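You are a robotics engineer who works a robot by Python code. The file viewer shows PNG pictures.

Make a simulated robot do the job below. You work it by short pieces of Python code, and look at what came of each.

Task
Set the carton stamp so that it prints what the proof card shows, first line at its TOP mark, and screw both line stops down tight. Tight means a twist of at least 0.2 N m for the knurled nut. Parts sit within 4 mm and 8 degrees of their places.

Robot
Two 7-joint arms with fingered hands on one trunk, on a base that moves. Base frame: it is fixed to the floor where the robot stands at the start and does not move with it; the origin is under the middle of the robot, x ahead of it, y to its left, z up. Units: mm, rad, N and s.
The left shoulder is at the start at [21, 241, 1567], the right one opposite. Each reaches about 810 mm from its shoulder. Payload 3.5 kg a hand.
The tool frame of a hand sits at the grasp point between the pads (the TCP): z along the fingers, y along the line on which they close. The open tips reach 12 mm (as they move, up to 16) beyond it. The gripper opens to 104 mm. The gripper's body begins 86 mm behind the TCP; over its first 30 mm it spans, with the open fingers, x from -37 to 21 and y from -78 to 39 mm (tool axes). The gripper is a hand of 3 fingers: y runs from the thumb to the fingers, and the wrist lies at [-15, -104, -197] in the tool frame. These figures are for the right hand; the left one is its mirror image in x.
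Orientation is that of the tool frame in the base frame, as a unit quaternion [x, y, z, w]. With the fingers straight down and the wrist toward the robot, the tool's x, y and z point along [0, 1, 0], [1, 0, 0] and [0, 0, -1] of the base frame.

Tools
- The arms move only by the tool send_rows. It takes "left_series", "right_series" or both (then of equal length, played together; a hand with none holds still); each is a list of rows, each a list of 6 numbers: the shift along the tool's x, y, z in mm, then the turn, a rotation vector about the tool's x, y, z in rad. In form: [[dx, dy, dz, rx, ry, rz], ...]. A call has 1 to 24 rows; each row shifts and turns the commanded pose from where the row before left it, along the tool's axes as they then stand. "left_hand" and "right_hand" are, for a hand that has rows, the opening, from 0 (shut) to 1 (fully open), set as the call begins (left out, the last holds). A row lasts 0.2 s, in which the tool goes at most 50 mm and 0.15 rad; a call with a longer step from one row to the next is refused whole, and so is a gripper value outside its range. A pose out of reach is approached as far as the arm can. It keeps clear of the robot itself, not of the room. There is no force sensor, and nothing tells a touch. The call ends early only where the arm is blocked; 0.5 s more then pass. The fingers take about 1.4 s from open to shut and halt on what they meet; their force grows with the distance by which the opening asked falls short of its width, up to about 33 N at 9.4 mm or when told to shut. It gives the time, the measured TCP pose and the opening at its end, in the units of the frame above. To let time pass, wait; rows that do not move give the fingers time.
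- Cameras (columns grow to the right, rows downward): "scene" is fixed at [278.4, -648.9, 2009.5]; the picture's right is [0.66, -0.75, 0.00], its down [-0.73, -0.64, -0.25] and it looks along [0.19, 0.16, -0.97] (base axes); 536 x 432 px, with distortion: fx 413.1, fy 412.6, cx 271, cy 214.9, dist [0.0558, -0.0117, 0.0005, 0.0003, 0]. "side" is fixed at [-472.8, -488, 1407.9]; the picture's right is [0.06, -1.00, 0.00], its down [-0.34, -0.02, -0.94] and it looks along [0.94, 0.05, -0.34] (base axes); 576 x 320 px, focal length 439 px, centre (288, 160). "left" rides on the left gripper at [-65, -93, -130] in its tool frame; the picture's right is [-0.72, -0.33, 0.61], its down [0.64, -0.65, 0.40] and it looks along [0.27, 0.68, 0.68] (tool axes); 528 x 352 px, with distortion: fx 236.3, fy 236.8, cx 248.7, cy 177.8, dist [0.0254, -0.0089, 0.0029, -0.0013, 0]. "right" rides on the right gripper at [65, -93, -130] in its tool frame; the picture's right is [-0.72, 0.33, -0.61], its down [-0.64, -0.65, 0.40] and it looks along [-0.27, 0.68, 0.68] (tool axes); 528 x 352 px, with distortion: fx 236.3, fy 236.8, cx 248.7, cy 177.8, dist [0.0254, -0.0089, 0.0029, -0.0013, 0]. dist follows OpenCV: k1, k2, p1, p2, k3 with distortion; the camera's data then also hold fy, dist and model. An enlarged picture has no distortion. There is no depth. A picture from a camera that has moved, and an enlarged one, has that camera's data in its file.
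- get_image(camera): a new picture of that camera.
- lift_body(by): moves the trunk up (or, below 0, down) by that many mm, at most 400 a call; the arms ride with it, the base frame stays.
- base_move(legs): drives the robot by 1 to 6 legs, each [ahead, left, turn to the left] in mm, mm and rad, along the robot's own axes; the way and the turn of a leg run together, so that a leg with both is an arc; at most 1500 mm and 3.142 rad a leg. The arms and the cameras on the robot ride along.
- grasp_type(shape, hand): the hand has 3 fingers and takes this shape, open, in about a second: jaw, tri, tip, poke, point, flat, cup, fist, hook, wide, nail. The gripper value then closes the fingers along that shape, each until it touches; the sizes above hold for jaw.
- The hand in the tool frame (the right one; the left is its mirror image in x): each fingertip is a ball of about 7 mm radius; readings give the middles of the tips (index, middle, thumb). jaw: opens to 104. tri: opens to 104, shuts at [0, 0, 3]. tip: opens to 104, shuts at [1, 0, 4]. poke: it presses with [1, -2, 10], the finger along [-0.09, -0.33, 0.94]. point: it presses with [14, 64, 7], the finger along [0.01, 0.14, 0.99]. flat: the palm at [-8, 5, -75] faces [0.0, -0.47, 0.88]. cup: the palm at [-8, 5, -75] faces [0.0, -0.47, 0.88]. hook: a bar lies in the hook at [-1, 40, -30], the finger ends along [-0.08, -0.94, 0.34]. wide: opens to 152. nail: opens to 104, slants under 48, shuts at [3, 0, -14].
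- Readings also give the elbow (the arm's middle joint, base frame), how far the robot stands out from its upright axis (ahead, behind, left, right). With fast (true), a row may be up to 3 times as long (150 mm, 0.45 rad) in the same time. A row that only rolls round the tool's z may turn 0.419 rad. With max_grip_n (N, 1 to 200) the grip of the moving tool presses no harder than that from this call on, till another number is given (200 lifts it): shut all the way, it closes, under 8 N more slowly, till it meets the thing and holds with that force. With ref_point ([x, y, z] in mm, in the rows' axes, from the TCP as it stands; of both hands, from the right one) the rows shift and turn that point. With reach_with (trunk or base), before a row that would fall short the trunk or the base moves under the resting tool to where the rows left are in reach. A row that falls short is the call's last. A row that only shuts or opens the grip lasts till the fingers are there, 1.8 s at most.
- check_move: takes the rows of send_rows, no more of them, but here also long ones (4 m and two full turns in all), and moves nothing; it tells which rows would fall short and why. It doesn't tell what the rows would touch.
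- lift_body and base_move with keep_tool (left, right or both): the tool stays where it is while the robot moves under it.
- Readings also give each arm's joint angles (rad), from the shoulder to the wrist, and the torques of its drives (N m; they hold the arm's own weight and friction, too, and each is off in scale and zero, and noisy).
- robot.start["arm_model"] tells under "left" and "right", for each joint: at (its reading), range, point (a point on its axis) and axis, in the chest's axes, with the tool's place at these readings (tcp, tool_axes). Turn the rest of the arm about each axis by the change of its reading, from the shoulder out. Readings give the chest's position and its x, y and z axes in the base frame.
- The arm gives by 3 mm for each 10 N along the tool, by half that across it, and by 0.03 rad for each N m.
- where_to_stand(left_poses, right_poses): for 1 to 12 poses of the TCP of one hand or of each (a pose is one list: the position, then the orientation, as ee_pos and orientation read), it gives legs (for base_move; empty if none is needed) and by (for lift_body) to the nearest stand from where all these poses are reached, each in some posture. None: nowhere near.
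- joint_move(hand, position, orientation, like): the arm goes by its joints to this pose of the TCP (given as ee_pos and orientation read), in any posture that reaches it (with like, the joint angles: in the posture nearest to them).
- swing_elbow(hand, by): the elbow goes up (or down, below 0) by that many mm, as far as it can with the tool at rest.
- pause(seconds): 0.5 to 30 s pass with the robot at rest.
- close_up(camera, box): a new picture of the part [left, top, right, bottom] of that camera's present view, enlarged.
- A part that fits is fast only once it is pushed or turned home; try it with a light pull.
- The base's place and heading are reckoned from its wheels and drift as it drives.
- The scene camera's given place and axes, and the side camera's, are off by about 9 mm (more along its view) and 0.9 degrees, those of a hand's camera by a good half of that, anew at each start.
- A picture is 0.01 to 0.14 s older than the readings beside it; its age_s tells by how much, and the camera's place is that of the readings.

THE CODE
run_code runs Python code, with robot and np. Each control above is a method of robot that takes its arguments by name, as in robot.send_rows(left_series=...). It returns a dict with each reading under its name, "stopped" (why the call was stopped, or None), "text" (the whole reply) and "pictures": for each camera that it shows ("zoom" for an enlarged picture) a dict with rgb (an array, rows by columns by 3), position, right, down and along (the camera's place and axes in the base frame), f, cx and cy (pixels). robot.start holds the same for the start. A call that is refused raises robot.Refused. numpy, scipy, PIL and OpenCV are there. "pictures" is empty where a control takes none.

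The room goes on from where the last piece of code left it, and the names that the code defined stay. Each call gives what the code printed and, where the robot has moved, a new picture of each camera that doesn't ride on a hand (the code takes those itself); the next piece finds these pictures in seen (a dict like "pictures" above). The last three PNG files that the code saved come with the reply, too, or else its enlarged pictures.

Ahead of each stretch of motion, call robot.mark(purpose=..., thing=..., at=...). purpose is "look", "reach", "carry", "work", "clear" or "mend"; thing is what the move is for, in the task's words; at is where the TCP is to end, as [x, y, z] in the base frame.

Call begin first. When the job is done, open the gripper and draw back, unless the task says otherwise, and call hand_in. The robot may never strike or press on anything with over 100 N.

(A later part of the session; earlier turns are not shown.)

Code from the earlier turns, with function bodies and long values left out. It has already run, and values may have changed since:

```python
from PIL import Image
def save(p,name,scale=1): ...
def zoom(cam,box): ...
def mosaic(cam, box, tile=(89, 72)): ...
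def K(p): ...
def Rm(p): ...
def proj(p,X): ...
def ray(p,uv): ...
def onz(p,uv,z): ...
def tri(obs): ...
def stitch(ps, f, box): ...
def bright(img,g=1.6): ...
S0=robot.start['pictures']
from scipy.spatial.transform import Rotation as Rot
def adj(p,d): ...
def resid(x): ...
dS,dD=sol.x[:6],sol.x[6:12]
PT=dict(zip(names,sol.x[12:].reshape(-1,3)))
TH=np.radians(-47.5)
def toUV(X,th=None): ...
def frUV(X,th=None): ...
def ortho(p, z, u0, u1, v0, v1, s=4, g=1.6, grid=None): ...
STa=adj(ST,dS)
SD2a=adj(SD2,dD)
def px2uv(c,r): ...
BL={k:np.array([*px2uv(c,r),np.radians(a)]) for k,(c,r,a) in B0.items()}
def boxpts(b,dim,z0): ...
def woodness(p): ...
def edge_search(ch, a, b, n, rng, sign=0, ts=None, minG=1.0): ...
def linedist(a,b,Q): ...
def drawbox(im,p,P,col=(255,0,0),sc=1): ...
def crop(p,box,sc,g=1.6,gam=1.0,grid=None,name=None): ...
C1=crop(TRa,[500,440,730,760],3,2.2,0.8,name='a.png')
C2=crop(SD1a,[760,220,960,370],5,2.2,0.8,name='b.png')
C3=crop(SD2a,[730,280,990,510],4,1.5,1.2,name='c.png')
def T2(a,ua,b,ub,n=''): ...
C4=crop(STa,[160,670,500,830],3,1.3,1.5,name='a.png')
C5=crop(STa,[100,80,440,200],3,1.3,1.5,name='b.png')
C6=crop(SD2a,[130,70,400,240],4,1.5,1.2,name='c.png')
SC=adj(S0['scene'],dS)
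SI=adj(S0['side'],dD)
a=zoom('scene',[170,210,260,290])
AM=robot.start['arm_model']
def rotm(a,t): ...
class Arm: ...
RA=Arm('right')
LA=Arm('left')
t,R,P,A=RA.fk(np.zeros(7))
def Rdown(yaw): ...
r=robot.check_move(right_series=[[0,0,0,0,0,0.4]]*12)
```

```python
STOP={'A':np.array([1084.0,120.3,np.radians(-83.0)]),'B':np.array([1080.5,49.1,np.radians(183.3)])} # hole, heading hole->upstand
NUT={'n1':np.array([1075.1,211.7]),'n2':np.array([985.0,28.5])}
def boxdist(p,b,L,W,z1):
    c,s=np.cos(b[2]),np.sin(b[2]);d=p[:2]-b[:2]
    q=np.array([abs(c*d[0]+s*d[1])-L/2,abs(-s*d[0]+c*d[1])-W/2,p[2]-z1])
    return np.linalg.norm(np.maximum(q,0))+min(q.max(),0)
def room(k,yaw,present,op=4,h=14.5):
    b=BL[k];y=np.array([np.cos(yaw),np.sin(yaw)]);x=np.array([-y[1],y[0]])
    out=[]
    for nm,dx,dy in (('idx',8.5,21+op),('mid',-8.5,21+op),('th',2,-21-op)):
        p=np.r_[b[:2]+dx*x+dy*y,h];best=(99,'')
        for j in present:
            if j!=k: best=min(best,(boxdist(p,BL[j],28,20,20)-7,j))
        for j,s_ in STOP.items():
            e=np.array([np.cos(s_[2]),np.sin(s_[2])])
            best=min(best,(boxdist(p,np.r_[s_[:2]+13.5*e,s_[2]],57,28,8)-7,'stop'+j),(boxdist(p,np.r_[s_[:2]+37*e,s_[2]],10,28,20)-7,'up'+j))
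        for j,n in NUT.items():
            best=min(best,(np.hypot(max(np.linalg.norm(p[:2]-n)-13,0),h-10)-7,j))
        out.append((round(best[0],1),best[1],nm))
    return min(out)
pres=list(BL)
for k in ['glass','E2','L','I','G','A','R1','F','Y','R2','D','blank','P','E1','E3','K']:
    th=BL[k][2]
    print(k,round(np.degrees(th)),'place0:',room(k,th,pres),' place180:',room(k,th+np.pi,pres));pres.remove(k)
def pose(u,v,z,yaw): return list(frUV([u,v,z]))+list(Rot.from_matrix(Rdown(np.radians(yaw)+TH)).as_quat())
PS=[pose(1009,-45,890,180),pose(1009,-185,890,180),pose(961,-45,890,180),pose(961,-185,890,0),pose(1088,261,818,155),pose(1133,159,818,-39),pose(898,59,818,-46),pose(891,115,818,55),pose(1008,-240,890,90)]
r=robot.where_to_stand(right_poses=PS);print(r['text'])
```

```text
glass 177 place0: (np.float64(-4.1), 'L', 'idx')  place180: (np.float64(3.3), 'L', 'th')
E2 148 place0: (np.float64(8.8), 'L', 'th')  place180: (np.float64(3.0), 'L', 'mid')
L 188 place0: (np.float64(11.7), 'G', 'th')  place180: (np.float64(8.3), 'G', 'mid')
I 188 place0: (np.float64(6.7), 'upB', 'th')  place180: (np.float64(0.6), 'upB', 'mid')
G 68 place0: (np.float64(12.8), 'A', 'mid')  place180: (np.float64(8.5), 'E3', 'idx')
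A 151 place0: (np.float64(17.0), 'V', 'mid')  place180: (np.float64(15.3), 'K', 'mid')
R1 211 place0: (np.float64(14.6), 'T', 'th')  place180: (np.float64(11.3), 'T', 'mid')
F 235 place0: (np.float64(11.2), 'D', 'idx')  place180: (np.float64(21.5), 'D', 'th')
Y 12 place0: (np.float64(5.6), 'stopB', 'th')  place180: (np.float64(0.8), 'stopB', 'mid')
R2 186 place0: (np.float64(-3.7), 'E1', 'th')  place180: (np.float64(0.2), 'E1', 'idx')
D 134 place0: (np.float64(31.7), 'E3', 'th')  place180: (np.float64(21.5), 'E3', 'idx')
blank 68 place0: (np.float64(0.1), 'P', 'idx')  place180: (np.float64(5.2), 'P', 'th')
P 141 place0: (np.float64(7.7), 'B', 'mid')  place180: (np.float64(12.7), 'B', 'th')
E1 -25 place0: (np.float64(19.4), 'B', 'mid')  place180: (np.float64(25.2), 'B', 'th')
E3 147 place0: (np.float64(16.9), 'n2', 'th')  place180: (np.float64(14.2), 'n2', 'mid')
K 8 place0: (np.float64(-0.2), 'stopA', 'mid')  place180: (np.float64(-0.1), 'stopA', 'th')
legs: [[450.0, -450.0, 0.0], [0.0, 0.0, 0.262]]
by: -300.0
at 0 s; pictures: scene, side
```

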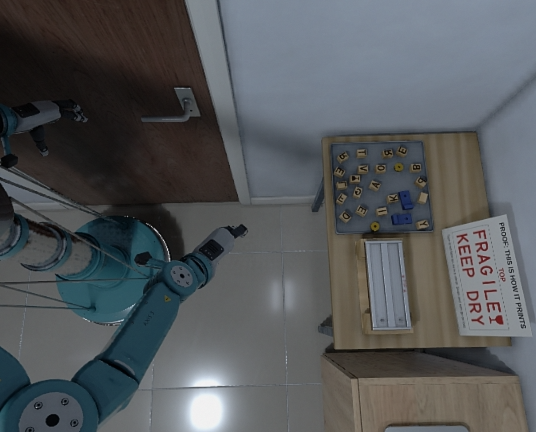

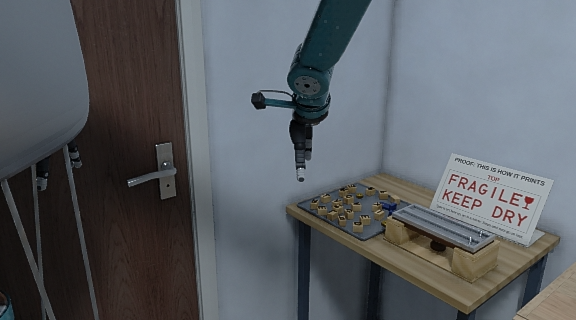

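```python
for n,uv in dict(torso=(90,100),torso_top=(72,0),torso_b=(80,138),bot=(5,174),rod_top=(66,147),rod_low=(96,318),rod2top=(3,180),rod2low=(50,318)).items():
    d=ray(SI,uv)[0];P=SI['position'];t=-np.dot(P[:2],d[:2])/np.dot(d[:2],d[:2]);print(n,(P+t*d).round(0),np.linalg.norm((P+t*d)[:2]).round(0))
t0,R0,_,_=RA.fk(np.zeros(7))
SH=np.array([20,-240.5,0]);WT=R0.T@(np.array([20.1,-240.4,-579.9])-t0)
def Ry(a): return Rot.from_rotvec([0,a,0]).as_matrix()
q4s=np.linspace(0.0,2.6,261)
wl=np.array([np.array([28.8,0,-301.6])+Ry(-a)@np.array([-28.7,0,-278.3]) for a in q4s]);dl=np.linalg.norm(wl,axis=1)
i0=np.argmax(dl)
def postures(p,R,n=36):
    W=p+R@WT;d=W-SH;L=np.linalg.norm(d)
    if L>dl[i0]-1 or L<dl[-1]: return np.zeros((0,7)),np.zeros((0,3)),W
    q4=np.interp(-L,-dl[i0:],q4s[i0:]);w=np.array([28.8,0,-301.6])+Ry(-q4)@np.array([-28.7,0,-278.3])
    a=w/np.linalg.norm(w);b=d/L;ax=np.cross(a,b);Rb=Rot.from_rotvec(ax/np.linalg.norm(ax)*np.arccos(a@b))
    Rs=Rot.from_rotvec(np.outer(np.linspace(-np.pi,np.pi,n,endpoint=False),b))*Rb
    e=Rs.as_euler('YXZ');E=SH+Rs.apply([28.8,0,-301.6])
    Rw=(Rs*Rot.from_rotvec([0,-q4,0])).inv()*Rot.from_matrix(R@R0.T);w_=Rw.as_euler('ZYZ')
    wrap=lambda x:(x+np.pi)%(2*np.pi)-np.pi
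    Q=[]
    for s1 in (e,wrap(np.c_[e[:,0]+np.pi,np.pi-e[:,1],e[:,2]+np.pi])):
        for s2 in (w_,wrap(np.c_[w_[:,0]+np.pi,-w_[:,1],w_[:,2]+np.pi])):
            Q.append(np.c_[-s1,np.full(n,q4),-s2])
    return np.concatenate(Q),np.tile(E,(4,1)),W
Q,E,W=postures(RA.t,RA.R,360);i=np.argmin(np.abs(Q-RA.q0).sum(1));print(Q[i].round(2),RA.q0,E[i],dl[i0],np.interp(2.513,q4s,dl))
def rel(st,u,v,z,yaw):
    su,sv,ph,h=st;c,s=np.cos(np.radians(ph)),np.sin(np.radians(ph))
    return np.array([c*(u-su)+s*(v-sv),-s*(u-su)+c*(v-sv),z-h]),Rdown(np.radians(yaw-ph))
def score(st,u,v,z,yaw,ret=False):
    p,R=rel(st,u,v,z,yaw);Q,E,W=postures(p,R,24)
    if not len(Q): return -1
    m=np.minimum(Q-RA.lim[:,0],RA.lim[:,1]-Q);m[:,3]=np.minimum(Q[:,3]-0.35,m[:,3])
    m=m.min(1)
    def tors(P,r): # clearance from torso, in units of 150mm
        P=np.atleast_2d(P);dd=(np.hypot(P[:,0]/125,P[:,1]/165)-1)*140
        dd=np.where(P[:,2]<-430,np.hypot(P[:,0],P[:,1])-130,dd);return (dd-r)/150
    m=np.minimum(m,tors(E,55));m=np.minimum(m,tors((E+W)/2,50));m=np.minimum(m,min(tors(W,50)[0],tors(p+R@np.array([65,-93,-130]),20)[0]))
    su,sv,ph,h=st;ev=sv+np.sin(np.radians(ph))*E[:,0]+np.cos(np.radians(ph))*E[:,1]
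    m=np.minimum(m,(342-ev-60)/150);m=np.minimum(m,(E[:,2]+h-1000)/150)
    i=np.argmax(m)
    return (m[i],Q[i],E[i]) if ret else m[i]
PK={'glass':[-3],'E2':[-32,148],'L':[8,188],'I':[188,8],'G':[68,248],'A':[-29,151],'R1':[31],'F':[55,235],'Y':[12],'R2':[6,186],'D':[-46,134],'blank':[68,248],'P':[-39,141],'E1':[155],'E3':[-33,147],'K':[8,188]}
def evalst(st,skip=()):
    out={}
    for k,ys in PK.items():
        if k in skip: continue
        out[k]=[min(score(st,*BL[k][:2],z,y) for z in (818,860)) for y in ys]
    for y in (0,180):
        out['pl%d'%y]=[min(score(st,u,v,z,y) for u in (961,1009) for v in (-45,-195) for z in (890,930))]
    return out
res=[]
import itertools,time;t=time.time()
for st in itertools.product((540,600,640),(-200,-120,-40,40),(0,20,40,60,80),(1280,1340,1400)):
    o=evalst(st)
    res.append((min(max(v) for k,v in o.items() if k!='E1'),o['E1'][0],st,o))
print(time.time()-t)
res.sort(key=lambda a:-a[0])
for a in res[:10]: print(round(a[0],2),round(a[1],2),a[2],{k:np.round(v,1).tolist() for k,v in a[3].items()})
print()
res.sort(key=lambda a:-min(a[1],min(max(v) for k,v in a[3].items() if k!='pl0')))
for a in res[:5]: print(round(a[0],2),round(a[1],2),a[2],{k:np.round(v,1).tolist() for k,v in a[3].items()})
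```

```text
torso [  99. -186. 1287.] 211.0
torso_top [  98. -184. 1415.] 208.0
torso_b [  95. -166. 1234.] 191.0
bot [  57.  -73. 1193.] 93.0
rod_top [  89. -146. 1222.] 171.0
rod_low [  89. -145.  931.] 170.0
rod2top [  55.  -70. 1185.] 89.0
rod2low [ 64. -86. 948.] 107.0
[-0.29  1.51 -0.59  1.83  0.14 -0.3   1.39] [-0.31381  1.5125  -0.56636  1.83452  0.14347 -0.2995   1.38405] [  33.49490022 -540.72638355  -38.39278953] 582.747590756199 235.00136912737108
6.2549967765808105
0.2 -1 (540, 40, 60, 1400) {'glass': [0.5], 'E2': [0.4, 0.9], 'L': [0.4, 0.8], 'I': [0.6, 0.6], 'G': [0.6, 0.6], 'A': [0.4, 0.6], 'R1': [0.7], 'F': [0.5, 0.6], 'Y': [0.9], 'R2': [0.8, -1.0], 'D': [0.4, 0.7], 'blank': [0.7, -1.0], 'P': [0.5, -1.0], 'E1': [-1], 'E3': [0.3, 1.0], 'K': [0.8, -1.0], 'pl0': [0.2], 'pl180': [0.4]}
0.19 -1 (600, -40, 60, 1400) {'glass': [0.4], 'E2': [0.4, 0.8], 'L': [0.3, 0.6], 'I': [0.6, 0.6], 'G': [0.7, 0.4], 'A': [0.5, 0.6], 'R1': [0.6], 'F': [0.4, 0.7], 'Y': [0.8], 'R2': [0.5, -1.0], 'D': [0.4, 0.7], 'blank': [0.9, -1.0], 'P': [0.3, -1.0], 'E1': [-1], 'E3': [0.4, 0.9], 'K': [0.6, 0.1], 'pl0': [0.2], 'pl180': [0.4]}
0.18 -1 (540, -40, 80, 1400) {'glass': [0.4], 'E2': [0.4, 1.0], 'L': [0.4, 0.9], 'I': [0.7, 0.6], 'G': [0.6, 0.7], 'A': [0.6, 0.7], 'R1': [0.7], 'F': [0.5, 0.8], 'Y': [0.6], 'R2': [0.7, -1.0], 'D': [0.5, 0.7], 'blank': [0.7, -1.0], 'P': [0.6, -1.0], 'E1': [-1], 'E3': [0.5, 0.9], 'K': [0.7, 0.3], 'pl0': [0.2], 'pl180': [0.2]}
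0.17 -1 (640, 40, 40, 1400) {'glass': [0.4], 'E2': [0.3, 0.8], 'L': [0.1, 0.7], 'I': [0.6, 0.5], 'G': [0.4, 0.5], 'A': [0.4, 0.6], 'R1': [0.5], 'F': [-0.0, 0.5], 'Y': [0.8], 'R2': [0.5, -1.0], 'D': [0.2, 0.7], 'blank': [0.9, -1.0], 'P': [0.3, -1.0], 'E1': [-1], 'E3': [0.3, 0.9], 'K': [0.6, 0.1], 'pl0': [0.2], 'pl180': [0.6]}
0.16 -1 (600, 40, 60, 1400) {'glass': [0.3], 'E2': [0.4, 0.9], 'L': [0.2, 1.0], 'I': [0.9, 0.5], 'G': [0.5, 0.7], 'A': [0.4, 0.9], 'R1': [0.5], 'F': [0.2, 0.7], 'Y': [0.7], 'R2': [0.6, -1.0], 'D': [0.3, 0.6], 'blank': [1.0, -1.0], 'P': [0.6, -1.0], 'E1': [-1], 'E3': [0.3, 0.8], 'K': [0.6, 0.6], 'pl0': [0.2], 'pl180': [0.3]}
0.15 -1 (600, -40, 80, 1400) {'glass': [0.3], 'E2': [0.4, 0.8], 'L': [0.3, 0.9], 'I': [1.0, 0.5], 'G': [0.5, 0.7], 'A': [0.5, 1.0], 'R1': [0.5], 'F': [0.2, 0.8], 'Y': [0.5], 'R2': [0.6, -1.0], 'D': [0.4, 0.6], 'blank': [0.8, 0.3], 'P': [0.6, 0.3], 'E1': [-1], 'E3': [0.4, 0.7], 'K': [0.6, 0.7], 'pl0': [0.1], 'pl180': [0.2]}
0.11 0.65 (640, 40, 80, 1400) {'glass': [0.2], 'E2': [0.4, 0.6], 'L': [-0.1, 0.7], 'I': [0.8, 0.3], 'G': [0.2, 0.8], 'A': [0.4, 0.8], 'R1': [0.3], 'F': [-0.2, 0.7], 'Y': [0.3], 'R2': [0.5, 0.7], 'D': [-0.0, 0.5], 'blank': [0.6, 0.8], 'P': [0.5, 0.8], 'E1': [0.6], 'E3': [0.1, 0.6], 'K': [0.5, 0.9], 'pl0': [0.1], 'pl180': [0.1]}
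0.09 0.4 (600, 40, 80, 1400) {'glass': [0.3], 'E2': [0.4, 0.7], 'L': [0.1, 0.7], 'I': [0.9, 0.5], 'G': [0.4, 0.8], 'A': [0.4, 0.9], 'R1': [0.5], 'F': [0.0, 0.7], 'Y': [0.4], 'R2': [0.6, 0.4], 'D': [0.2, 0.6], 'blank': [0.7, 0.7], 'P': [0.5, 0.5], 'E1': [0.4], 'E3': [0.3, 0.7], 'K': [0.5, 0.9], 'pl0': [0.1], 'pl180': [0.1]}
0.09 -1 (640, 40, 60, 1400) {'glass': [0.3], 'E2': [0.3, 0.8], 'L': [-0.0, 0.9], 'I': [1.0, 0.4], 'G': [0.3, 0.7], 'A': [0.4, 1.0], 'R1': [0.4], 'F': [-0.1, 0.7], 'Y': [0.6], 'R2': [0.6, -1.0], 'D': [0.1, 0.5], 'blank': [0.8, 0.4], 'P': [0.6, 0.4], 'E1': [-1], 'E3': [0.3, 0.7], 'K': [0.6, 0.8], 'pl0': [0.1], 'pl180': [0.3]}
0.08 -1 (640, -120, 80, 1400) {'glass': [0.4], 'E2': [0.5, 0.9], 'L': [0.4, 0.8], 'I': [0.9, 0.5], 'G': [0.6, 0.6], 'A': [0.4, 0.9], 'R1': [0.6], 'F': [0.4, 0.7], 'Y': [0.7], 'R2': [0.6, -1.0], 'D': [0.4, 0.6], 'blank': [0.9, -1.0], 'P': [0.5, 0.2], 'E1': [-1], 'E3': [0.4, 0.8], 'K': [0.5, 0.6], 'pl0': [0.1], 'pl180': [0.2]}

-0.08 0.42 (600, -40, 80, 1340) {'glass': [0.3], 'E2': [0.4, 0.6], 'L': [0.3, 0.7], 'I': [0.8, 0.3], 'G': [0.3, 0.6], 'A': [0.4, 0.8], 'R1': [0.4], 'F': [0.2, 0.7], 'Y': [0.4], 'R2': [0.5, 0.4], 'D': [0.3, 0.3], 'blank': [0.6, 0.6], 'P': [0.5, 0.7], 'E1': [0.4], 'E3': [0.3, 0.5], 'K': [0.4, 1.0], 'pl0': [-0.1], 'pl180': [0.3]}
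-1 0.3 (540, -40, 80, 1280) {'glass': [0.3], 'E2': [0.3, 0.6], 'L': [0.2, 0.7], 'I': [0.8, 0.2], 'G': [0.2, 0.5], 'A': [0.4, 0.8], 'R1': [0.4], 'F': [0.0, 0.6], 'Y': [0.4], 'R2': [0.5, 0.3], 'D': [0.2, 0.3], 'blank': [0.6, 0.5], 'P': [0.5, 0.6], 'E1': [0.3], 'E3': [0.2, 0.5], 'K': [0.3, 0.7], 'pl0': [-1], 'pl180': [0.4]}
-0.08 0.54 (640, 40, 60, 1340) {'glass': [0.2], 'E2': [0.3, 0.6], 'L': [-0.0, 0.7], 'I': [0.7, 0.3], 'G': [0.3, 0.6], 'A': [0.4, 0.7], 'R1': [0.4], 'F': [-0.1, 0.7], 'Y': [0.4], 'R2': [0.5, 0.5], 'D': [0.1, 0.3], 'blank': [0.6, 0.6], 'P': [0.5, 0.8], 'E1': [0.5], 'E3': [0.3, 0.5], 'K': [0.4, 0.9], 'pl0': [-0.1], 'pl180': [0.2]}
-1 0.6 (600, 40, 60, 1280) {'glass': [0.2], 'E2': [0.3, 0.5], 'L': [0.1, 0.6], 'I': [0.7, 0.1], 'G': [0.1, 0.5], 'A': [0.3, 0.7], 'R1': [0.4], 'F': [0.0, 0.6], 'Y': [0.3], 'R2': [0.5, 0.6], 'D': [0.2, 0.2], 'blank': [0.6, 0.5], 'P': [0.4, 0.8], 'E1': [0.6], 'E3': [0.2, 0.4], 'K': [0.2, 0.8], 'pl0': [-1], 'pl180': [0.2]}
-0.07 0.21 (600, 40, 60, 1340) {'glass': [0.3], 'E2': [0.3, 0.7], 'L': [0.2, 0.8], 'I': [0.9, 0.3], 'G': [0.3, 0.6], 'A': [0.3, 0.8], 'R1': [0.4], 'F': [0.2, 0.6], 'Y': [0.5], 'R2': [0.6, 0.2], 'D': [0.3, 0.4], 'blank': [0.7, 0.5], 'P': [0.5, 0.6], 'E1': [0.2], 'E3': [0.3, 0.6], 'K': [0.4, 0.8], 'pl0': [-0.1], 'pl180': [0.4]}
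at 0 s; pictures: none, as the robot has not moved
```

```python
def RofQ(q): return Rot.from_quat(q).as_matrix()
def relrows(p0,R0_,wps):
    rows=[];p,R=np.array(p0,float),R0_
    for q,Rq in wps:
        rows.append(list(R.T@(q-p))+list(Rot.from_matrix(R.T@Rq).as_rotvec()));p,R=q,Rq
    return [[float(x) for x in r] for r in rows]
CH=np.array(robot.start['chest position'])
def emu(st,seq):
    wps=[];last=None
    for (u,v,z,y) in seq:
        if last is not None and abs(y-last[3])>100:
            m=(np.array(last)+np.array((u,v,z,y)))/2;p,R=rel(st,*m);wps.append((p+CH,R))
        p,R=rel(st,u,v,z,y);wps.append((p+CH,R));last=(u,v,z,y)
    rows=relrows(robot.start['right_ee_pos'],RofQ(robot.start['right_orientation']),wps)
    t=robot.check_move(right_series=rows)['text']
    return t.split('\n')[0]
def cyc(k,y,u,v,yp): return [(*BL[k][:2],900,y),(*BL[k][:2],818,y),(*BL[k][:2],930,y),(u,v,930,yp),(u,v,890,yp),(u,v,930,yp)]
for st in [(600,-20,78,1350),(620,30,62,1340),(600,0,70,1340)]:
    print(st)
    for name,seq in dict(glassE2=cyc('glass',-3,1009,-45,180)+cyc('E2',-32,1009,-65,180),
        E1=cyc('P',-39,961,-125,180)+cyc('E1',155,961,-145,180),
        F=cyc('R1',31,1009,-165,180)+cyc('F',55,1009,-185,180),
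        Y=cyc('Y',12,961,-45,0)+cyc('D',-46,961,-85,180),
        Y2=cyc('Y',192,961,-45,180)+cyc('blank',248,961,-105,180),
        K=cyc('K',188,961,-185,180)+cyc('G',248,1009,-125,180),
        nut=[(960,-240,890,90),(960,-240,890,180),(960,-240,890,270),(960,-240,890,180),(960,-240,890,90),(960,-240,890,0),(960,-240,890,-90)]).items():
        try: print('  ',name,emu(st,seq)[:400])
        except robot.Refused as e: print('  ',name,'refused',e)
```

```text
(600, -20, 78, 1350)
   glassE2 right hand would fall short: row 9, 10, 11, 12 (row 9: the arm would meet the robot's body; short by 115.0 mm and 1.553 rad; another posture of the arm reaches the last pose; with reach_with the robot looks for a place from which the rows are in reach)
   E1 every row is in reach
   F right hand would fall short: row 12 (row 12: joint 4 at its end (1 is at the shoulder); short by 152.0 mm and 1.03 rad; another posture of the arm reaches the last pose; with reach_with the robot looks for a place from which the rows are in reach)
   Y right hand would fall short: row 4, 6, 7, 8, 9, 10, 11 (row 4: joint 4 at its end (1 is at the shoulder); short by 67.0 mm and 0.087 rad; another posture of the arm reaches the last pose; with reach_with the robot looks for a place from which the rows are in reach)
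   Y2 every row is in reach
   K every row is in reach
   nut right hand would fall short: row 3, 4, 6, 7 (row 3: joint 1, 7 at its end (1 is at the shoulder); short by 1.0 mm and 0.96 rad; another posture of the arm reaches the last pose; with reach_with the robot looks for a place from which the rows are in reach)
(620, 30, 62, 1340)
   glassE2 right hand would fall short: row 9, 10, 11, 12, 13 (row 9: the arm would meet the robot's body; short by 21.0 mm and 0.279 rad; another posture of the arm reaches the last pose; with reach_with the robot looks for a place from which the rows are in reach)
   E1 every row is in reach
   F right hand would fall short: row 11, 12, 13 (row 11: joint 4 at its end (1 is at the shoulder); short by 3.0 mm and 0.0 rad; another posture of the arm reaches the last pose; with reach_with the robot looks for a place from which the rows are in reach)
   Y right hand would fall short: row 4, 6, 7, 9, 10, 11, 12, 13 (row 4: joint 4 at its end (1 is at the shoulder); short by 88.0 mm and 0.105 rad; another posture of the arm reaches the last pose; with reach_with the robot looks for a place from which the rows are in reach)
   Y2 every row is in reach
   K every row is in reach
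   nut right hand would fall short: row 3, 4, 6, 7 (row 3: joint 1, 7 at its end (1 is at the shoulder); short by 2.0 mm and 0.803 rad; another posture of the arm reaches the last pose; with reach_with the robot looks for a place from which the rows are in reach)
(600, 0, 70, 1340)
   glassE2 right hand would fall short: row 9, 10, 11, 12 (row 9: the arm would meet the robot's body; short by 19.0 mm and 0.262 rad; another posture of the arm reaches the last pose; with reach_with the robot looks for a place from which the rows are in reach)
   E1 every row is in reach
   F right hand would fall short: row 11, 12 (row 11: joint 4 at its end (1 is at the shoulder); short by 4.0 mm and 0.0 rad; another posture of the arm reaches the last pose; with reach_with the robot looks for a place from which the rows are in reach)
   Y right hand would fall short: row 4, 6, 7, 8, 9, 10, 11, 12 (row 4: joint 4 at its end (1 is at the shoulder); short by 85.0 mm and 0.105 rad; another posture of the arm reaches the last pose; with reach_with the robot looks for a place from which the rows are in reach)
   Y2 every row is in reach
   K every row is in reach
   nut right hand would fall short: row 3, 4, 6, 7 (row 3: joint 1, 7 at its end (1 is at the shoulder); short by 1.0 mm and 0.855 rad; another posture of the arm reaches the last pose; with reach_with the robot looks for a place from which the rows are in reach)
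at 0 s; pictures: scene, side
```

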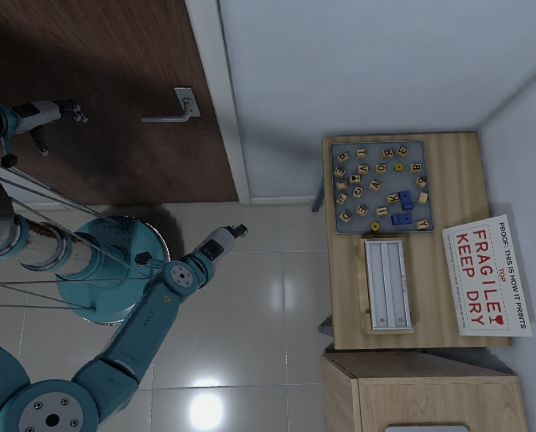

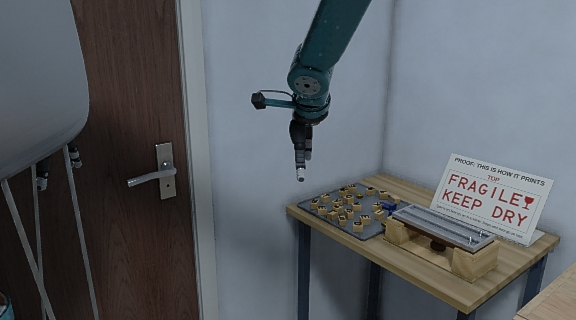

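```python
def score(st,u,v,z,yaw,ret=False):
    p,R=rel(st,u,v,z,yaw);Q,E,W=postures(p,R,24)
    if not len(Q): return -1
    m=np.minimum(Q-RA.lim[:,0],RA.lim[:,1]-Q);m[:,3]=np.minimum(Q[:,3]-0.25,m[:,3])
    m=m.min(1)
    def tors(P,r):
        P=np.atleast_2d(P);dd=(((P[:,0]/125)**4+(P[:,1]/180)**4)**.25-1)*140
        dd=np.where(P[:,2]<-400,np.hypot(P[:,0],P[:,1])-175,dd);return (dd-r)/120
    m=np.minimum(m,tors(E,55));m=np.minimum(m,tors((E+W)/2,50));m=np.minimum(m,min(tors(W,50)[0],tors(p+R@np.array([65,-93,-130]),20)[0]))
    su,sv,ph,h=st;ev=sv+np.sin(np.radians(ph))*E[:,0]+np.cos(np.radians(ph))*E[:,1]
    m=np.minimum(m,(342-ev-60)/150);m=np.minimum(m,(E[:,2]+h-1000)/150)
    i=np.argmax(m)
    return (m[i],Q[i],E[i]) if ret else m[i]
PK2={'glass':[-3],'E2':[-32],'L':[8],'I':[8,188],'G':[68],'A':[-29],'R1':[31],'F':[55],'Y':[12],'R2':[6],'D':[-46],'blank':[68],'P':[-39],'E3':[-33],'K':[8]}
res=[]
for st in itertools.product((480,510,540,570),(-70,-20,30,70),(30,45,60,75,90),(1370,1400,1430,1460)):
    o={k:max(min(score(st,*BL[k][:2],z,y) for z in (818,860)) for y in ys) for k,ys in PK2.items()}
    for y in (0,180): o['pl%d'%y]=min(score(st,u,v,z,y) for u in (961,1009) for v in (-45,-200) for z in (890,915))
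    e1=[(round(score((*st[:3],h),*BL['E1'][:2],818,155),2)) for h in (1300,1250,1200)]
    res.append((min(o.values()),st,e1,o))
res.sort(key=lambda a:-a[0])
for a in res[:22]: print(round(a[0],2),a[1],np.array(a[2]),{k:round(float(v),2) for k,v in a[3].items() if v<0.45})
```

```text
0.32 (480, 70, 90, 1400) [0.43 0.7  0.86] {'L': 0.41, 'F': 0.44, 'Y': 0.45, 'D': 0.45, 'E3': 0.32, 'K': 0.35, 'pl0': 0.32, 'pl180': 0.32}
0.29 (540, 70, 90, 1460) [0.91 0.52 0.81] {'E2': 0.44, 'L': 0.3, 'F': 0.41, 'Y': 0.34, 'E3': 0.38, 'K': 0.34, 'pl0': 0.29, 'pl180': 0.36}
0.28 (480, 30, 75, 1430) [-1.    0.14  0.49] {'blank': 0.36, 'P': 0.3, 'pl0': 0.28, 'pl180': 0.34}
0.27 (540, 30, 75, 1460) [0.55 0.79 0.84] {'L': 0.4, 'A': 0.45, 'F': 0.45, 'P': 0.44, 'E3': 0.41, 'pl0': 0.27}
0.26 (480, 30, 60, 1370) [-1 -1 -1] {'E2': 0.41, 'D': 0.4, 'P': 0.34, 'E3': 0.38, 'pl0': 0.26, 'pl180': 0.34}
0.26 (510, 70, 90, 1400) [0.71 0.58 0.86] {'L': 0.26, 'A': 0.44, 'Y': 0.35, 'D': 0.4, 'E3': 0.31, 'K': 0.31, 'pl0': 0.26, 'pl180': 0.36}
0.26 (510, 70, 90, 1430) [0.71 0.58 0.86] {'L': 0.26, 'Y': 0.37, 'D': 0.4, 'E3': 0.34, 'K': 0.31, 'pl0': 0.29, 'pl180': 0.37}
0.26 (510, 30, 90, 1460) [0.59 0.81 0.92] {'I': 0.35, 'Y': 0.45, 'D': 0.43, 'blank': 0.33, 'pl0': 0.26, 'pl180': 0.35}
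0.26 (510, 70, 60, 1430) [-1.    0.14  0.49] {'E2': 0.43, 'L': 0.37, 'D': 0.38, 'P': 0.26, 'E3': 0.41, 'pl0': 0.29}
0.25 (540, 30, 60, 1400) [-1.    0.24  0.53] {'glass': 0.4, 'L': 0.41, 'A': 0.44, 'F': 0.29, 'D': 0.35, 'E3': 0.33, 'pl0': 0.25, 'pl180': 0.39}
0.24 (540, 30, 90, 1460) [0.81 0.62 0.89] {'L': 0.4, 'F': 0.45, 'Y': 0.41, 'pl0': 0.24}
0.24 (510, 30, 75, 1430) [0.18 0.56 0.75] {'L': 0.32, 'A': 0.45, 'D': 0.41, 'E3': 0.42, 'pl0': 0.24, 'pl180': 0.31}
0.24 (480, 70, 60, 1400) [-1 -1 -1] {'E2': 0.42, 'D': 0.41, 'P': 0.33, 'E3': 0.42, 'pl0': 0.24, 'pl180': 0.39}
0.24 (480, 70, 60, 1370) [-1 -1 -1] {'E2': 0.37, 'A': 0.44, 'D': 0.42, 'E3': 0.34, 'pl0': 0.24, 'pl180': 0.32}
0.23 (480, -70, 90, 1400) [-1.   -1.    0.25] {'P': 0.42, 'pl0': 0.23, 'pl180': 0.33}
0.23 (540, 70, 75, 1460) [0.72 0.9  0.86] {'E2': 0.44, 'L': 0.3, 'F': 0.41, 'D': 0.38, 'pl0': 0.23}
0.23 (480, 30, 90, 1430) [0.23 0.58 0.77] {'I': 0.36, 'Y': 0.44, 'D': 0.42, 'blank': 0.38, 'E3': 0.42, 'K': 0.44, 'pl0': 0.23, 'pl180': 0.25}
0.23 (570, -20, 75, 1460) [0.52 0.76 0.84] {'glass': 0.45, 'L': 0.37, 'F': 0.33, 'P': 0.29, 'E3': 0.4, 'pl0': 0.23}
0.22 (510, -70, 90, 1430) [-1.    0.35  0.6 ] {'P': 0.34, 'pl0': 0.22}
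0.22 (480, 70, 75, 1430) [-1.    0.45  0.67] {'L': 0.38, 'D': 0.39, 'blank': 0.36, 'pl0': 0.22, 'pl180': 0.44}
0.22 (570, -70, 90, 1460) [0.62 0.84 0.96] {'glass': 0.44, 'L': 0.41, 'P': 0.42, 'pl0': 0.22}
0.22 (540, 70, 45, 1370) [-1 -1 -1] {'glass': 0.43, 'E2': 0.36, 'L': 0.4, 'A': 0.41, 'F': 0.38, 'D': 0.35, 'E3': 0.33, 'pl0': 0.22, 'pl180': 0.42}
at 0 s; pictures: none, as the robot has not moved
```

```python
def cyc(k,y,u,v,yp):
    b=BL[k][:2];m=(0.5*(b[0]+u)+10,0.5*(b[1]+v),915,0.5*(y+yp))
    return [(*b,870,y),(*b,818,y),(*b,850,y),m,(u,v,915,yp),(u,v,890,yp),(u,v,915,yp)]
tests=dict(a=cyc('glass',-3,1009,-45,180)+cyc('E2',-32,1009,-65,180),
  b=cyc('L',8,1009,-85,180)+cyc('I',188,1009,-105,180)+cyc('G',68,1009,-125,0),
  c=cyc('A',-29,1009,-145,180)+cyc('Y',12,961,-45,0)+cyc('R1',31,961,-65,180),
  d=cyc('D',-46,961,-85,180)+cyc('blank',68,961,-105,0),
  e=cyc('P',-39,961,-125,180)+cyc('F',55,1009,-185,180),
  f=cyc('R2',6,1009,-165,180)+cyc('E3',-33,961,-165,180),
  g=cyc('K',8,961,-185,0)+cyc('L',188,1009,-85,0)+cyc('K',188,961,-185,180),
  h=cyc('F',235,1009,-185,0)+cyc('E3',147,961,-165,0),
  nut=[(960,-240,890,y) for y in (90,135,180,225,270,315,270,180,90,45,0,-45,-90)])
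for st in [(540,30,75,1460),(545,0,75,1440),(520,20,70,1420),(540,0,85,1450)]:
    print(st)
    for name,seq in tests.items():
        try: print('  ',name,emu(st,seq)[:210])
        except robot.Refused as e: print('  ',name,'refused',e)
    print('   E1',emu((*st[:3],1270),cyc('E1',155,961,-145,180))[:200])
```

```text
(540, 30, 75, 1460)
   a every row is in reach
   b every row is in reach
   c every row is in reach
   d right hand would fall short: row 7, 9, 10, 11, 12, 13 (row 7: joint 3, 5 at its end (1 is at the shoulder); short by 6.0 mm and 0.14 rad; another posture of the arm reaches the last pose; with reach_with the ro
   e every row is in reach
   f every row is in reach
   g right hand would fall short: row 13, 18 (row 13: the arm would meet the robot's body; short by 28.0 mm and 0.349 rad; another posture of the arm reaches the last pose; with reach_with the robot looks for a plac
   h every row is in reach
   nut right hand would fall short: row 13 (row 13: joint 1, 5 at its end (1 is at the shoulder); short by 2.0 mm and 0.785 rad; another posture of the arm reaches the last pose; with reach_with the robot looks for a 
   E1 every row is in reach
(545, 0, 75, 1440)
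   a every row is in reach
   b every row is in reach
   c right hand would fall short: row 7, 8, 9, 10, 11, 22, 23, 24 (row 7: joint 3, 5 at its end (1 is at the shoulder); short by 20.0 mm and 0.262 rad; another posture of the arm reaches the last pose; with reach_wi
   d right hand would fall short: row 7, 8, 9, 10, 11, 12, 13 (row 7: joint 3, 5, 7 at its end (1 is at the shoulder); short by 13.0 mm and 0.367 rad; another posture of the arm reaches the last pose; with reach_wit
   e right hand would fall short: row 15, 17 (row 15: joint 3, 5 at its end (1 is at the shoulder); short by 21.0 mm and 0.14 rad; another posture of the arm reaches the last pose; with reach_with the robot looks fo
   f every row is in reach
   g right hand would fall short: row 13, 18 (row 13: the arm would meet the robot's body; short by 24.0 mm and 0.297 rad; another posture of the arm reaches the last pose; with reach_with the robot looks for a plac
   h every row is in reach
   nut right hand would fall short: row 9, 10, 12 (row 9: joint 1, 7 at its end (1 is at the shoulder); short by 3.0 mm and 1.553 rad; another posture of the arm reaches the last pose; with reach_with the robot looks 
   E1 every row is in reach
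(520, 20, 70, 1420)
   a every row is in reach
   b every row is in reach
   c right hand would fall short: row 6, 7, 8, 9, 10, 11 (row 6: joint 1, 7 at its end (1 is at the shoulder); short by 37.0 mm and 0.454 rad; another posture of the arm reaches the last pose; with reach_with the ro
   d right hand would fall short: row 7, 8, 9, 10, 11, 12, 13, 14 (row 7: joint 7 at its end (1 is at the shoulder); short by 36.0 mm and 0.942 rad; another posture of the arm reaches the last pose; with reach_with 
   e right hand would fall short: row 11, 12, 13 (row 11: the arm would meet the robot's body; short by 7.0 mm and 0.052 rad; another posture of the arm reaches the last pose; with reach_with the robot looks for a p
   f every row is in reach
   g right hand would fall short: row 18 (row 18: the arm is stretched; short by 16.0 mm and 0.0 rad; another posture of the arm reaches the last pose; with reach_with the robot looks for a place from which the rows
   h every row is in reach
   nut right hand would fall short: row 5, 8, 9, 10 (row 5: joint 1, 7 at its end (1 is at the shoulder); short by 2.0 mm and 0.593 rad; another posture of the arm reaches the last pose; with reach_with the robot look
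   E1 every row is in reach
(540, 0, 85, 1450)
   a right hand would fall short: row 7 (row 7: joint 3, 5 at its end (1 is at the shoulder); short by 6.0 mm and 0.0 rad; another posture of the arm reaches the last pose; with reach_with the robot looks for a plac
   b right hand would fall short: row 8, 9, 10, 11 (row 8: joint 3, 5 at its end (1 is at the shoulder); short by 121.0 mm and 0.105 rad; another posture of the arm reaches the last pose; with reach_with the robot l
   c right hand would fall short: row 10, 11 (row 10: joint 3, 7 at its end (1 is at the shoulder); short by 18.0 mm and 0.227 rad; another posture of the arm reaches the last pose; with reach_with the robot looks f
   d right hand would fall short: row 11, 12, 13 (row 11: joint 3, 7 at its end (1 is at the shoulder); short by 124.0 mm and 0.908 rad; another posture of the arm reaches the last pose; with reach_with the robot lo
   e every row is in reach
   f every row is in reach
   g right hand would fall short: row 5, 8, 13, 18 (row 5: the arm would meet the robot's body; short by 5.0 mm and 0.0 rad; another posture of the arm reaches the last pose; with reach_with the robot looks for a pl
   h every row is in reach
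   nut right hand would fall short: row 6, 7, 12, 13 (row 6: joint 5 at its end (1 is at the shoulder); short by 1.0 mm and 0.367 rad; another posture of the arm reaches the last pose; with reach_with the robot looks 
   E1 right hand would fall short: row 5, 7 (row 5: joint 1, 6 at its end (1 is at the shoulder); short by 6.0 mm and 0.0 rad; another posture of the arm reaches the last pose; with reach_with the robot loo
at 0 s; pictures: scene, side
```

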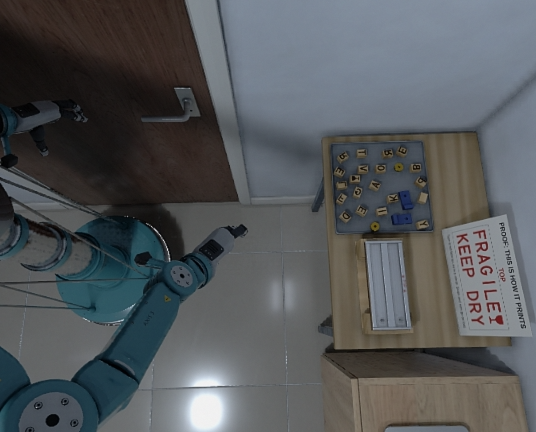

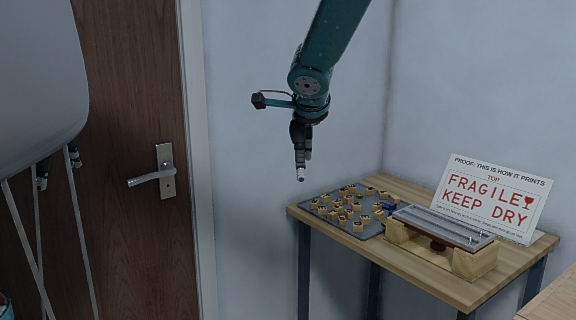

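```python
qa=LA.q0.copy();qb=np.array([-0.25,0.2,0.0,0.75,0,-0.35,0.0])
t,R,P,A=LA.fk(qb);print(t+CH,R.round(2),P[[3,5]]+CH)
pb,Rb=t+CH,R
WTL=WT*np.array([-1,1,1])
pa,Ra=np.array(robot.start['left_ee_pos']),RofQ(robot.start['left_orientation'])
Wa,Wb=pa+Ra@WTL,pb+Rb@WTL
from scipy.spatial.transform import Slerp
def bez(P,s):
    P=[np.array(p,float) for p in P]
    while len(P)>1: P=[(1-s)*a+s*b for a,b in zip(P[:-1],P[1:])]
    return P[0]
sl=Slerp([0,0.5,1],Rot.from_matrix([Ra,Rot.from_euler('z',-0.25).as_matrix()@Ry(0.42)@Ra,Rb]))
LW=[]
for s in np.linspace(0,1,17)[1:]:
    s2=s*s*(3-2*s)*0.5+0.5*s
    W=bez([Wa,(235,90,1170),(170,270,1060),Wb],s2);R=sl(s2).as_matrix();p=W-R@WTL;LW.append((p,R))
    pts=np.array([p+R@np.array(a) for a in [(0,74,0),(0,-68,0),(28,74,-60),(-24,74,-60),(-65,-93,-130)]]+[W])
    print(p.round(0),'maxv',toUV(pts)[:,1].max().round(0),'wrist v',toUV(W)[1].round(0),'cam r',np.hypot(*pts[4,:2]).round(0),pts[4].round(0))
rowsL=relrows(pa,Ra,LW);print(np.abs(rowsL).max(0).round(2))
print(robot.check_move(left_series=rowsL)['text'])
```

```text
[ 83.48975937 373.11175555 798.31066049] [[ 0.05  0.88 -0.47]
 [ 0.98  0.05  0.19]
 [ 0.19 -0.47 -0.86]] [[ -24.20093401  300.54556219 1273.99149041]
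 [  85.13053138  344.8744084  1020.22344073]]
[ 283.    4. 1086.] maxv 286.0 wrist v 150.0 cam r 202.0 [ 193.  -60. 1219.]
[ 281.   15. 1064.] maxv 292.0 wrist v 163.0 cam r 200.0 [ 194.  -47. 1200.]
[ 276.   31. 1039.] maxv 299.0 wrist v 178.0 cam r 196.0 [ 194.  -30. 1178.]
[ 267.   50. 1012.] maxv 307.0 wrist v 194.0 cam r 191.0 [ 191.   -9. 1155.]
[255.  74. 984.] maxv 314.0 wrist v 211.0 cam r 186.0 [ 185.   16. 1131.]
[239. 100. 956.] maxv 320.0 wrist v 227.0 cam r 182.0 [ 176.   44. 1106.]
[219. 130. 929.] maxv 324.0 wrist v 243.0 cam r 180.0 [ 164.   74. 1082.]
[196. 161. 904.] maxv 327.0 wrist v 258.0 cam r 183.0 [ 149.  106. 1060.]
[184. 198. 881.] maxv 345.0 wrist v 270.0 cam r 196.0 [ 140.  137. 1036.]
[170. 234. 861.] maxv 360.0 wrist v 280.0 cam r 211.0 [ 129.  167. 1015.]
[154. 268. 844.] maxv 373.0 wrist v 288.0 cam r 227.0 [117. 194. 995.]
[138. 298. 829.] maxv 382.0 wrist v 293.0 cam r 242.0 [104. 219. 979.]
[122. 323. 818.] maxv 389.0 wrist v 296.0 cam r 257.0 [ 91. 240. 966.]
[107. 344. 809.] maxv 393.0 wrist v 297.0 cam r 269.0 [ 79. 257. 955.]
[ 94. 361. 803.] maxv 396.0 wrist v 297.0 cam r 279.0 [ 68. 270. 947.]
[ 83. 373. 798.] maxv 397.0 wrist v 296.0 cam r 286.0 [ 60. 280. 942.]
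[3.327e+01 1.865e+01 3.366e+01 7.000e-02 1.000e-02 4.000e-02]
every row is in reach
left fingertips at the last pose, as now bent (base frame): [[132.0, 371.0, 767.0], [133.0, 388.0, 769.0], [30.0, 371.0, 825.0]]
at 0 s; pictures: scene, side
```

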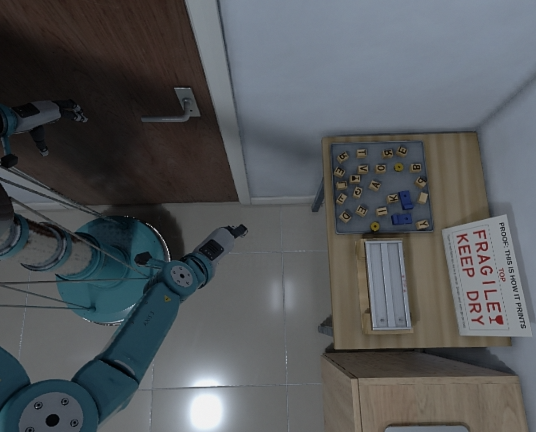

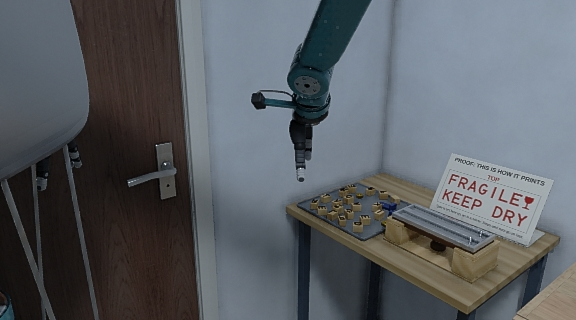

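```python
Rb=Ry(0.62)@Ra;Wb=np.array([-10,295,1020.])
LW=[]
for s in np.linspace(0,1,17)[1:]:
    s2=s*s*(3-2*s)*0.5+0.5*s
    W=bez([Wa,(240,100,1160),(160,260,1060),Wb],s2);R=Ry(0.62*min(1,np.sin(min(1,s*1.5)*np.pi/2)))@Ra;p=W-R@WTL;LW.append((p,R))
    pts=np.array([p+R@np.array(a) for a in [(0,40,5),(0,-40,0),(28,60,-50),(-24,60,-50),(-65,-93,-130)]]+[W])
    print(p.round(0),'maxv',toUV(pts)[:,1].max().round(0),'wrist v',toUV(W)[1].round(0),'cam r',np.hypot(*pts[4,:2]).round(0),pts[4].round(0))
rowsL=relrows(pa,Ra,LW);print(np.linalg.norm(np.array(rowsL)[:,:3],axis=1).max(),np.abs(rowsL).max(0).round(2))
print(robot.check_move(left_series=rowsL)['text'])
```

```text
[ 272.    6. 1080.] maxv 271.0 wrist v 151.0 cam r 200.0 [ 191.  -59. 1217.]
[ 259.   20. 1054.] maxv 274.0 wrist v 165.0 cam r 196.0 [ 191.  -45. 1198.]
[ 246.   37. 1027.] maxv 278.0 wrist v 180.0 cam r 192.0 [ 190.  -28. 1176.]
[231.  57. 999.] maxv 282.0 wrist v 196.0 cam r 188.0 [ 187.   -8. 1153.]
[215.  80. 973.] maxv 287.0 wrist v 211.0 cam r 183.0 [ 182.   15. 1129.]
[196. 105. 947.] maxv 291.0 wrist v 225.0 cam r 178.0 [ 173.   41. 1105.]
[175. 132. 923.] maxv 294.0 wrist v 236.0 cam r 174.0 [ 161.   67. 1082.]
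[152. 158. 900.] maxv 295.0 wrist v 243.0 cam r 172.0 [ 144.   93. 1060.]
[128. 183. 880.] maxv 295.0 wrist v 247.0 cam r 172.0 [ 125.  118. 1039.]
[103. 207. 861.] maxv 292.0 wrist v 247.0 cam r 175.0 [ 102.  142. 1021.]
[ 78. 227. 844.] maxv 288.0 wrist v 243.0 cam r 180.0 [  78.  162. 1004.]
[ 53. 244. 830.] maxv 280.0 wrist v 236.0 cam r 187.0 [ 52. 180. 990.]
[ 27. 258. 819.] maxv 270.0 wrist v 226.0 cam r 195.0 [ 26. 193. 979.]
[  2. 268. 810.] maxv 259.0 wrist v 214.0 cam r 203.0 [  1. 203. 970.]
[-21. 275. 803.] maxv 247.0 wrist v 203.0 cam r 212.0 [-21. 210. 963.]
[-39. 280. 799.] maxv 236.0 wrist v 192.0 cam r 218.0 [-40. 215. 959.]
41.45898970117065 [26.36 15.21 31.08  0.09  0.    0.  ]
every row is in reach
left fingertips at the last pose, as now bent (base frame): [[5.0, 274.0, 763.0], [6.0, 291.0, 762.0], [-89.0, 280.0, 832.0]]
at 0 s; pictures: scene, side
```

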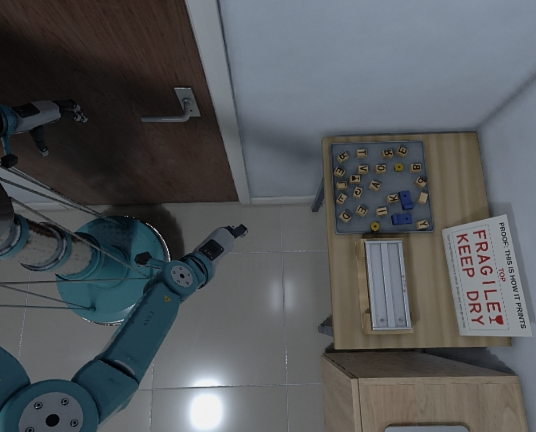

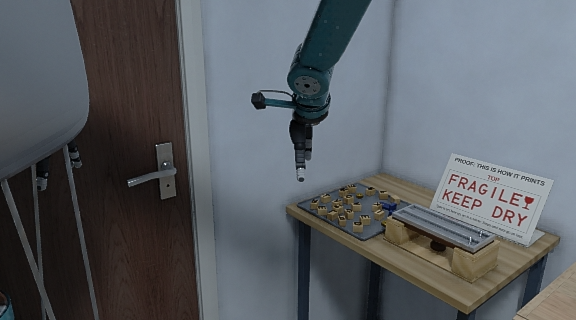

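```python
a=zoom('scene',[0,150,200,340]);A1=adj(a,dS);Image.fromarray(bright(a['rgb'],1.8)).resize((1072,864),Image.LANCZOS).save('a.png')
b=zoom('side',[0,120,200,320]);B1=adj(b,dD);Image.fromarray(bright(b['rgb'],1.8)).resize((1152,640),Image.LANCZOS).save('b.png')
c=robot.get_image(camera='left')['pictures']['left']
print(a['f'],b['f'])
```

```text
947.4 702.0
at 0 s; pictures: a.png, b.png
```

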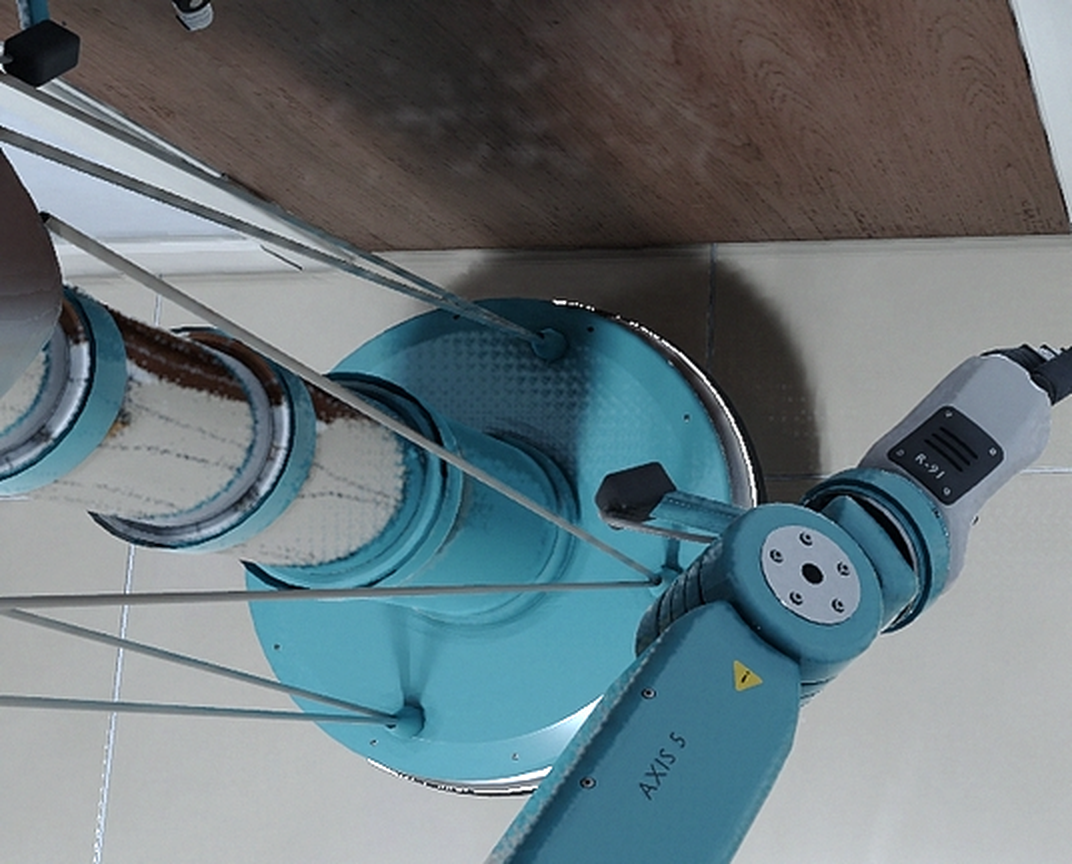

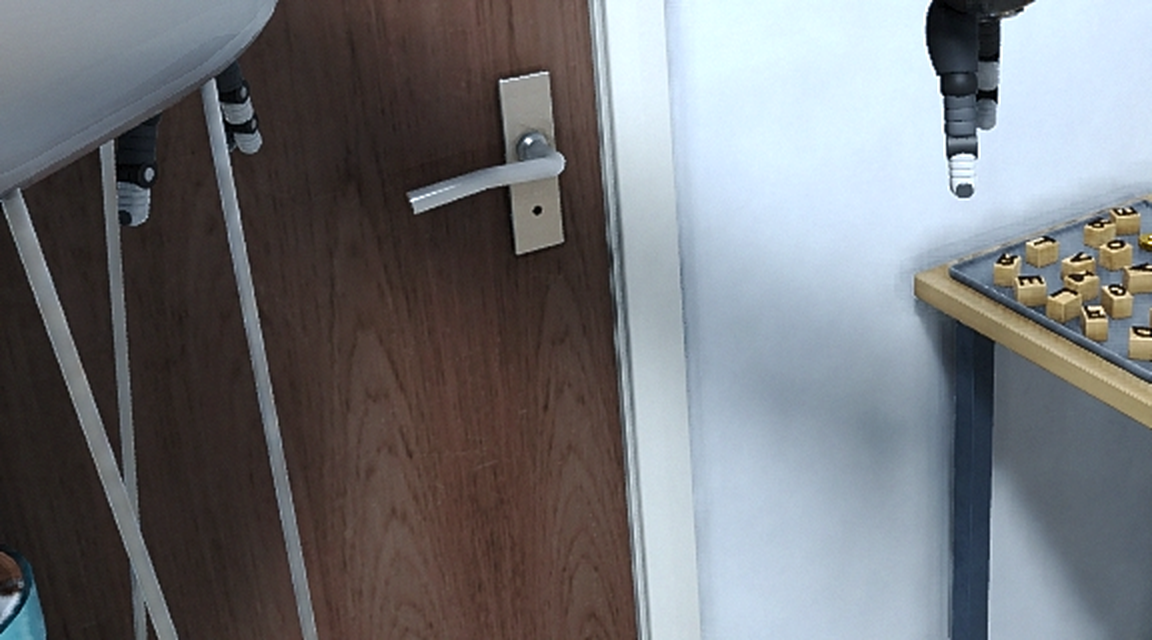

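```python
Wb=np.array([-10,315,1025.]);LW=[]
for s in np.linspace(0,1,17)[1:]:
    s2=s*s*(3-2*s)*0.5+0.5*s
    W=bez([Wa,(242,102,1160),(160,270,1060),Wb],s2);R=Ry(0.62*np.sin(min(1,s*1.5)*np.pi/2))@Ra;LW.append((W-R@WTL,R))
rowsL=relrows(pa,Ra,LW)
robot.mark(purpose='clear',thing='idle left hand, to the side',at=[float(x) for x in LW[-1][0]])
r=robot.send_rows(left_series=rowsL,left_hand=0.3);print(r['text'])
```

```text
clock: 3.6
left_ee_pos: [-41.3, 299.9, 805.2]
left_orientation: [0.674, 0.674, -0.215, -0.213]
left_grip_width: 28.5
left_shape: jaw
left_fingertips: [[-6.3, 22.9, 3.6], [10.8, 21.8, 3.3], [0.3, -22.3, 3.5]]
left_joint angles: [-0.337, 0.468, -0.846, 0.883, 0.03, -0.293, 0.909]
left_joint torques: [-2.21, 3.68, 0.31, 1.25, -0.05, 0.07, 0.02]
left_elbow: [-52.4, 356.0, 1297.7]
right_ee_pos: [314.1, -471.7, 1121.2]
right_orientation: [0.707, 0.707, 0.0, 0.0]
right_grip_width: 103.6
right_shape: jaw
right_fingertips: [[6.4, 58.1, 3.6], [-10.6, 58.9, 3.8], [0.1, -59.4, 1.5]]
right_joint angles: [-0.312, 1.51, -0.567, 1.833, 0.145, -0.298, 1.381]
right_joint torques: [4.53, 11.24, 3.89, 1.64, 0.0, 0.2, -0.04]
right_elbow: [31.8, -541.5, 1526.6]
left joints allow a turn about the tool's z of: [0.698, -1.222]
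trunk travel left (down, up): [-661.0, 93.0]
robot x, y, heading: [1.4, -1.2, 0.0]
stands out: [390.0, 240.0, 429.0, 600.0]
chest position: [0.8, -0.0, 1567.9]
chest axes: [[1.0, 0.0, -0.0016], [0.0, 1.0, 0.0], [0.0016, 0.0, 1.0]]
at 4 s; pictures: scene, side
```

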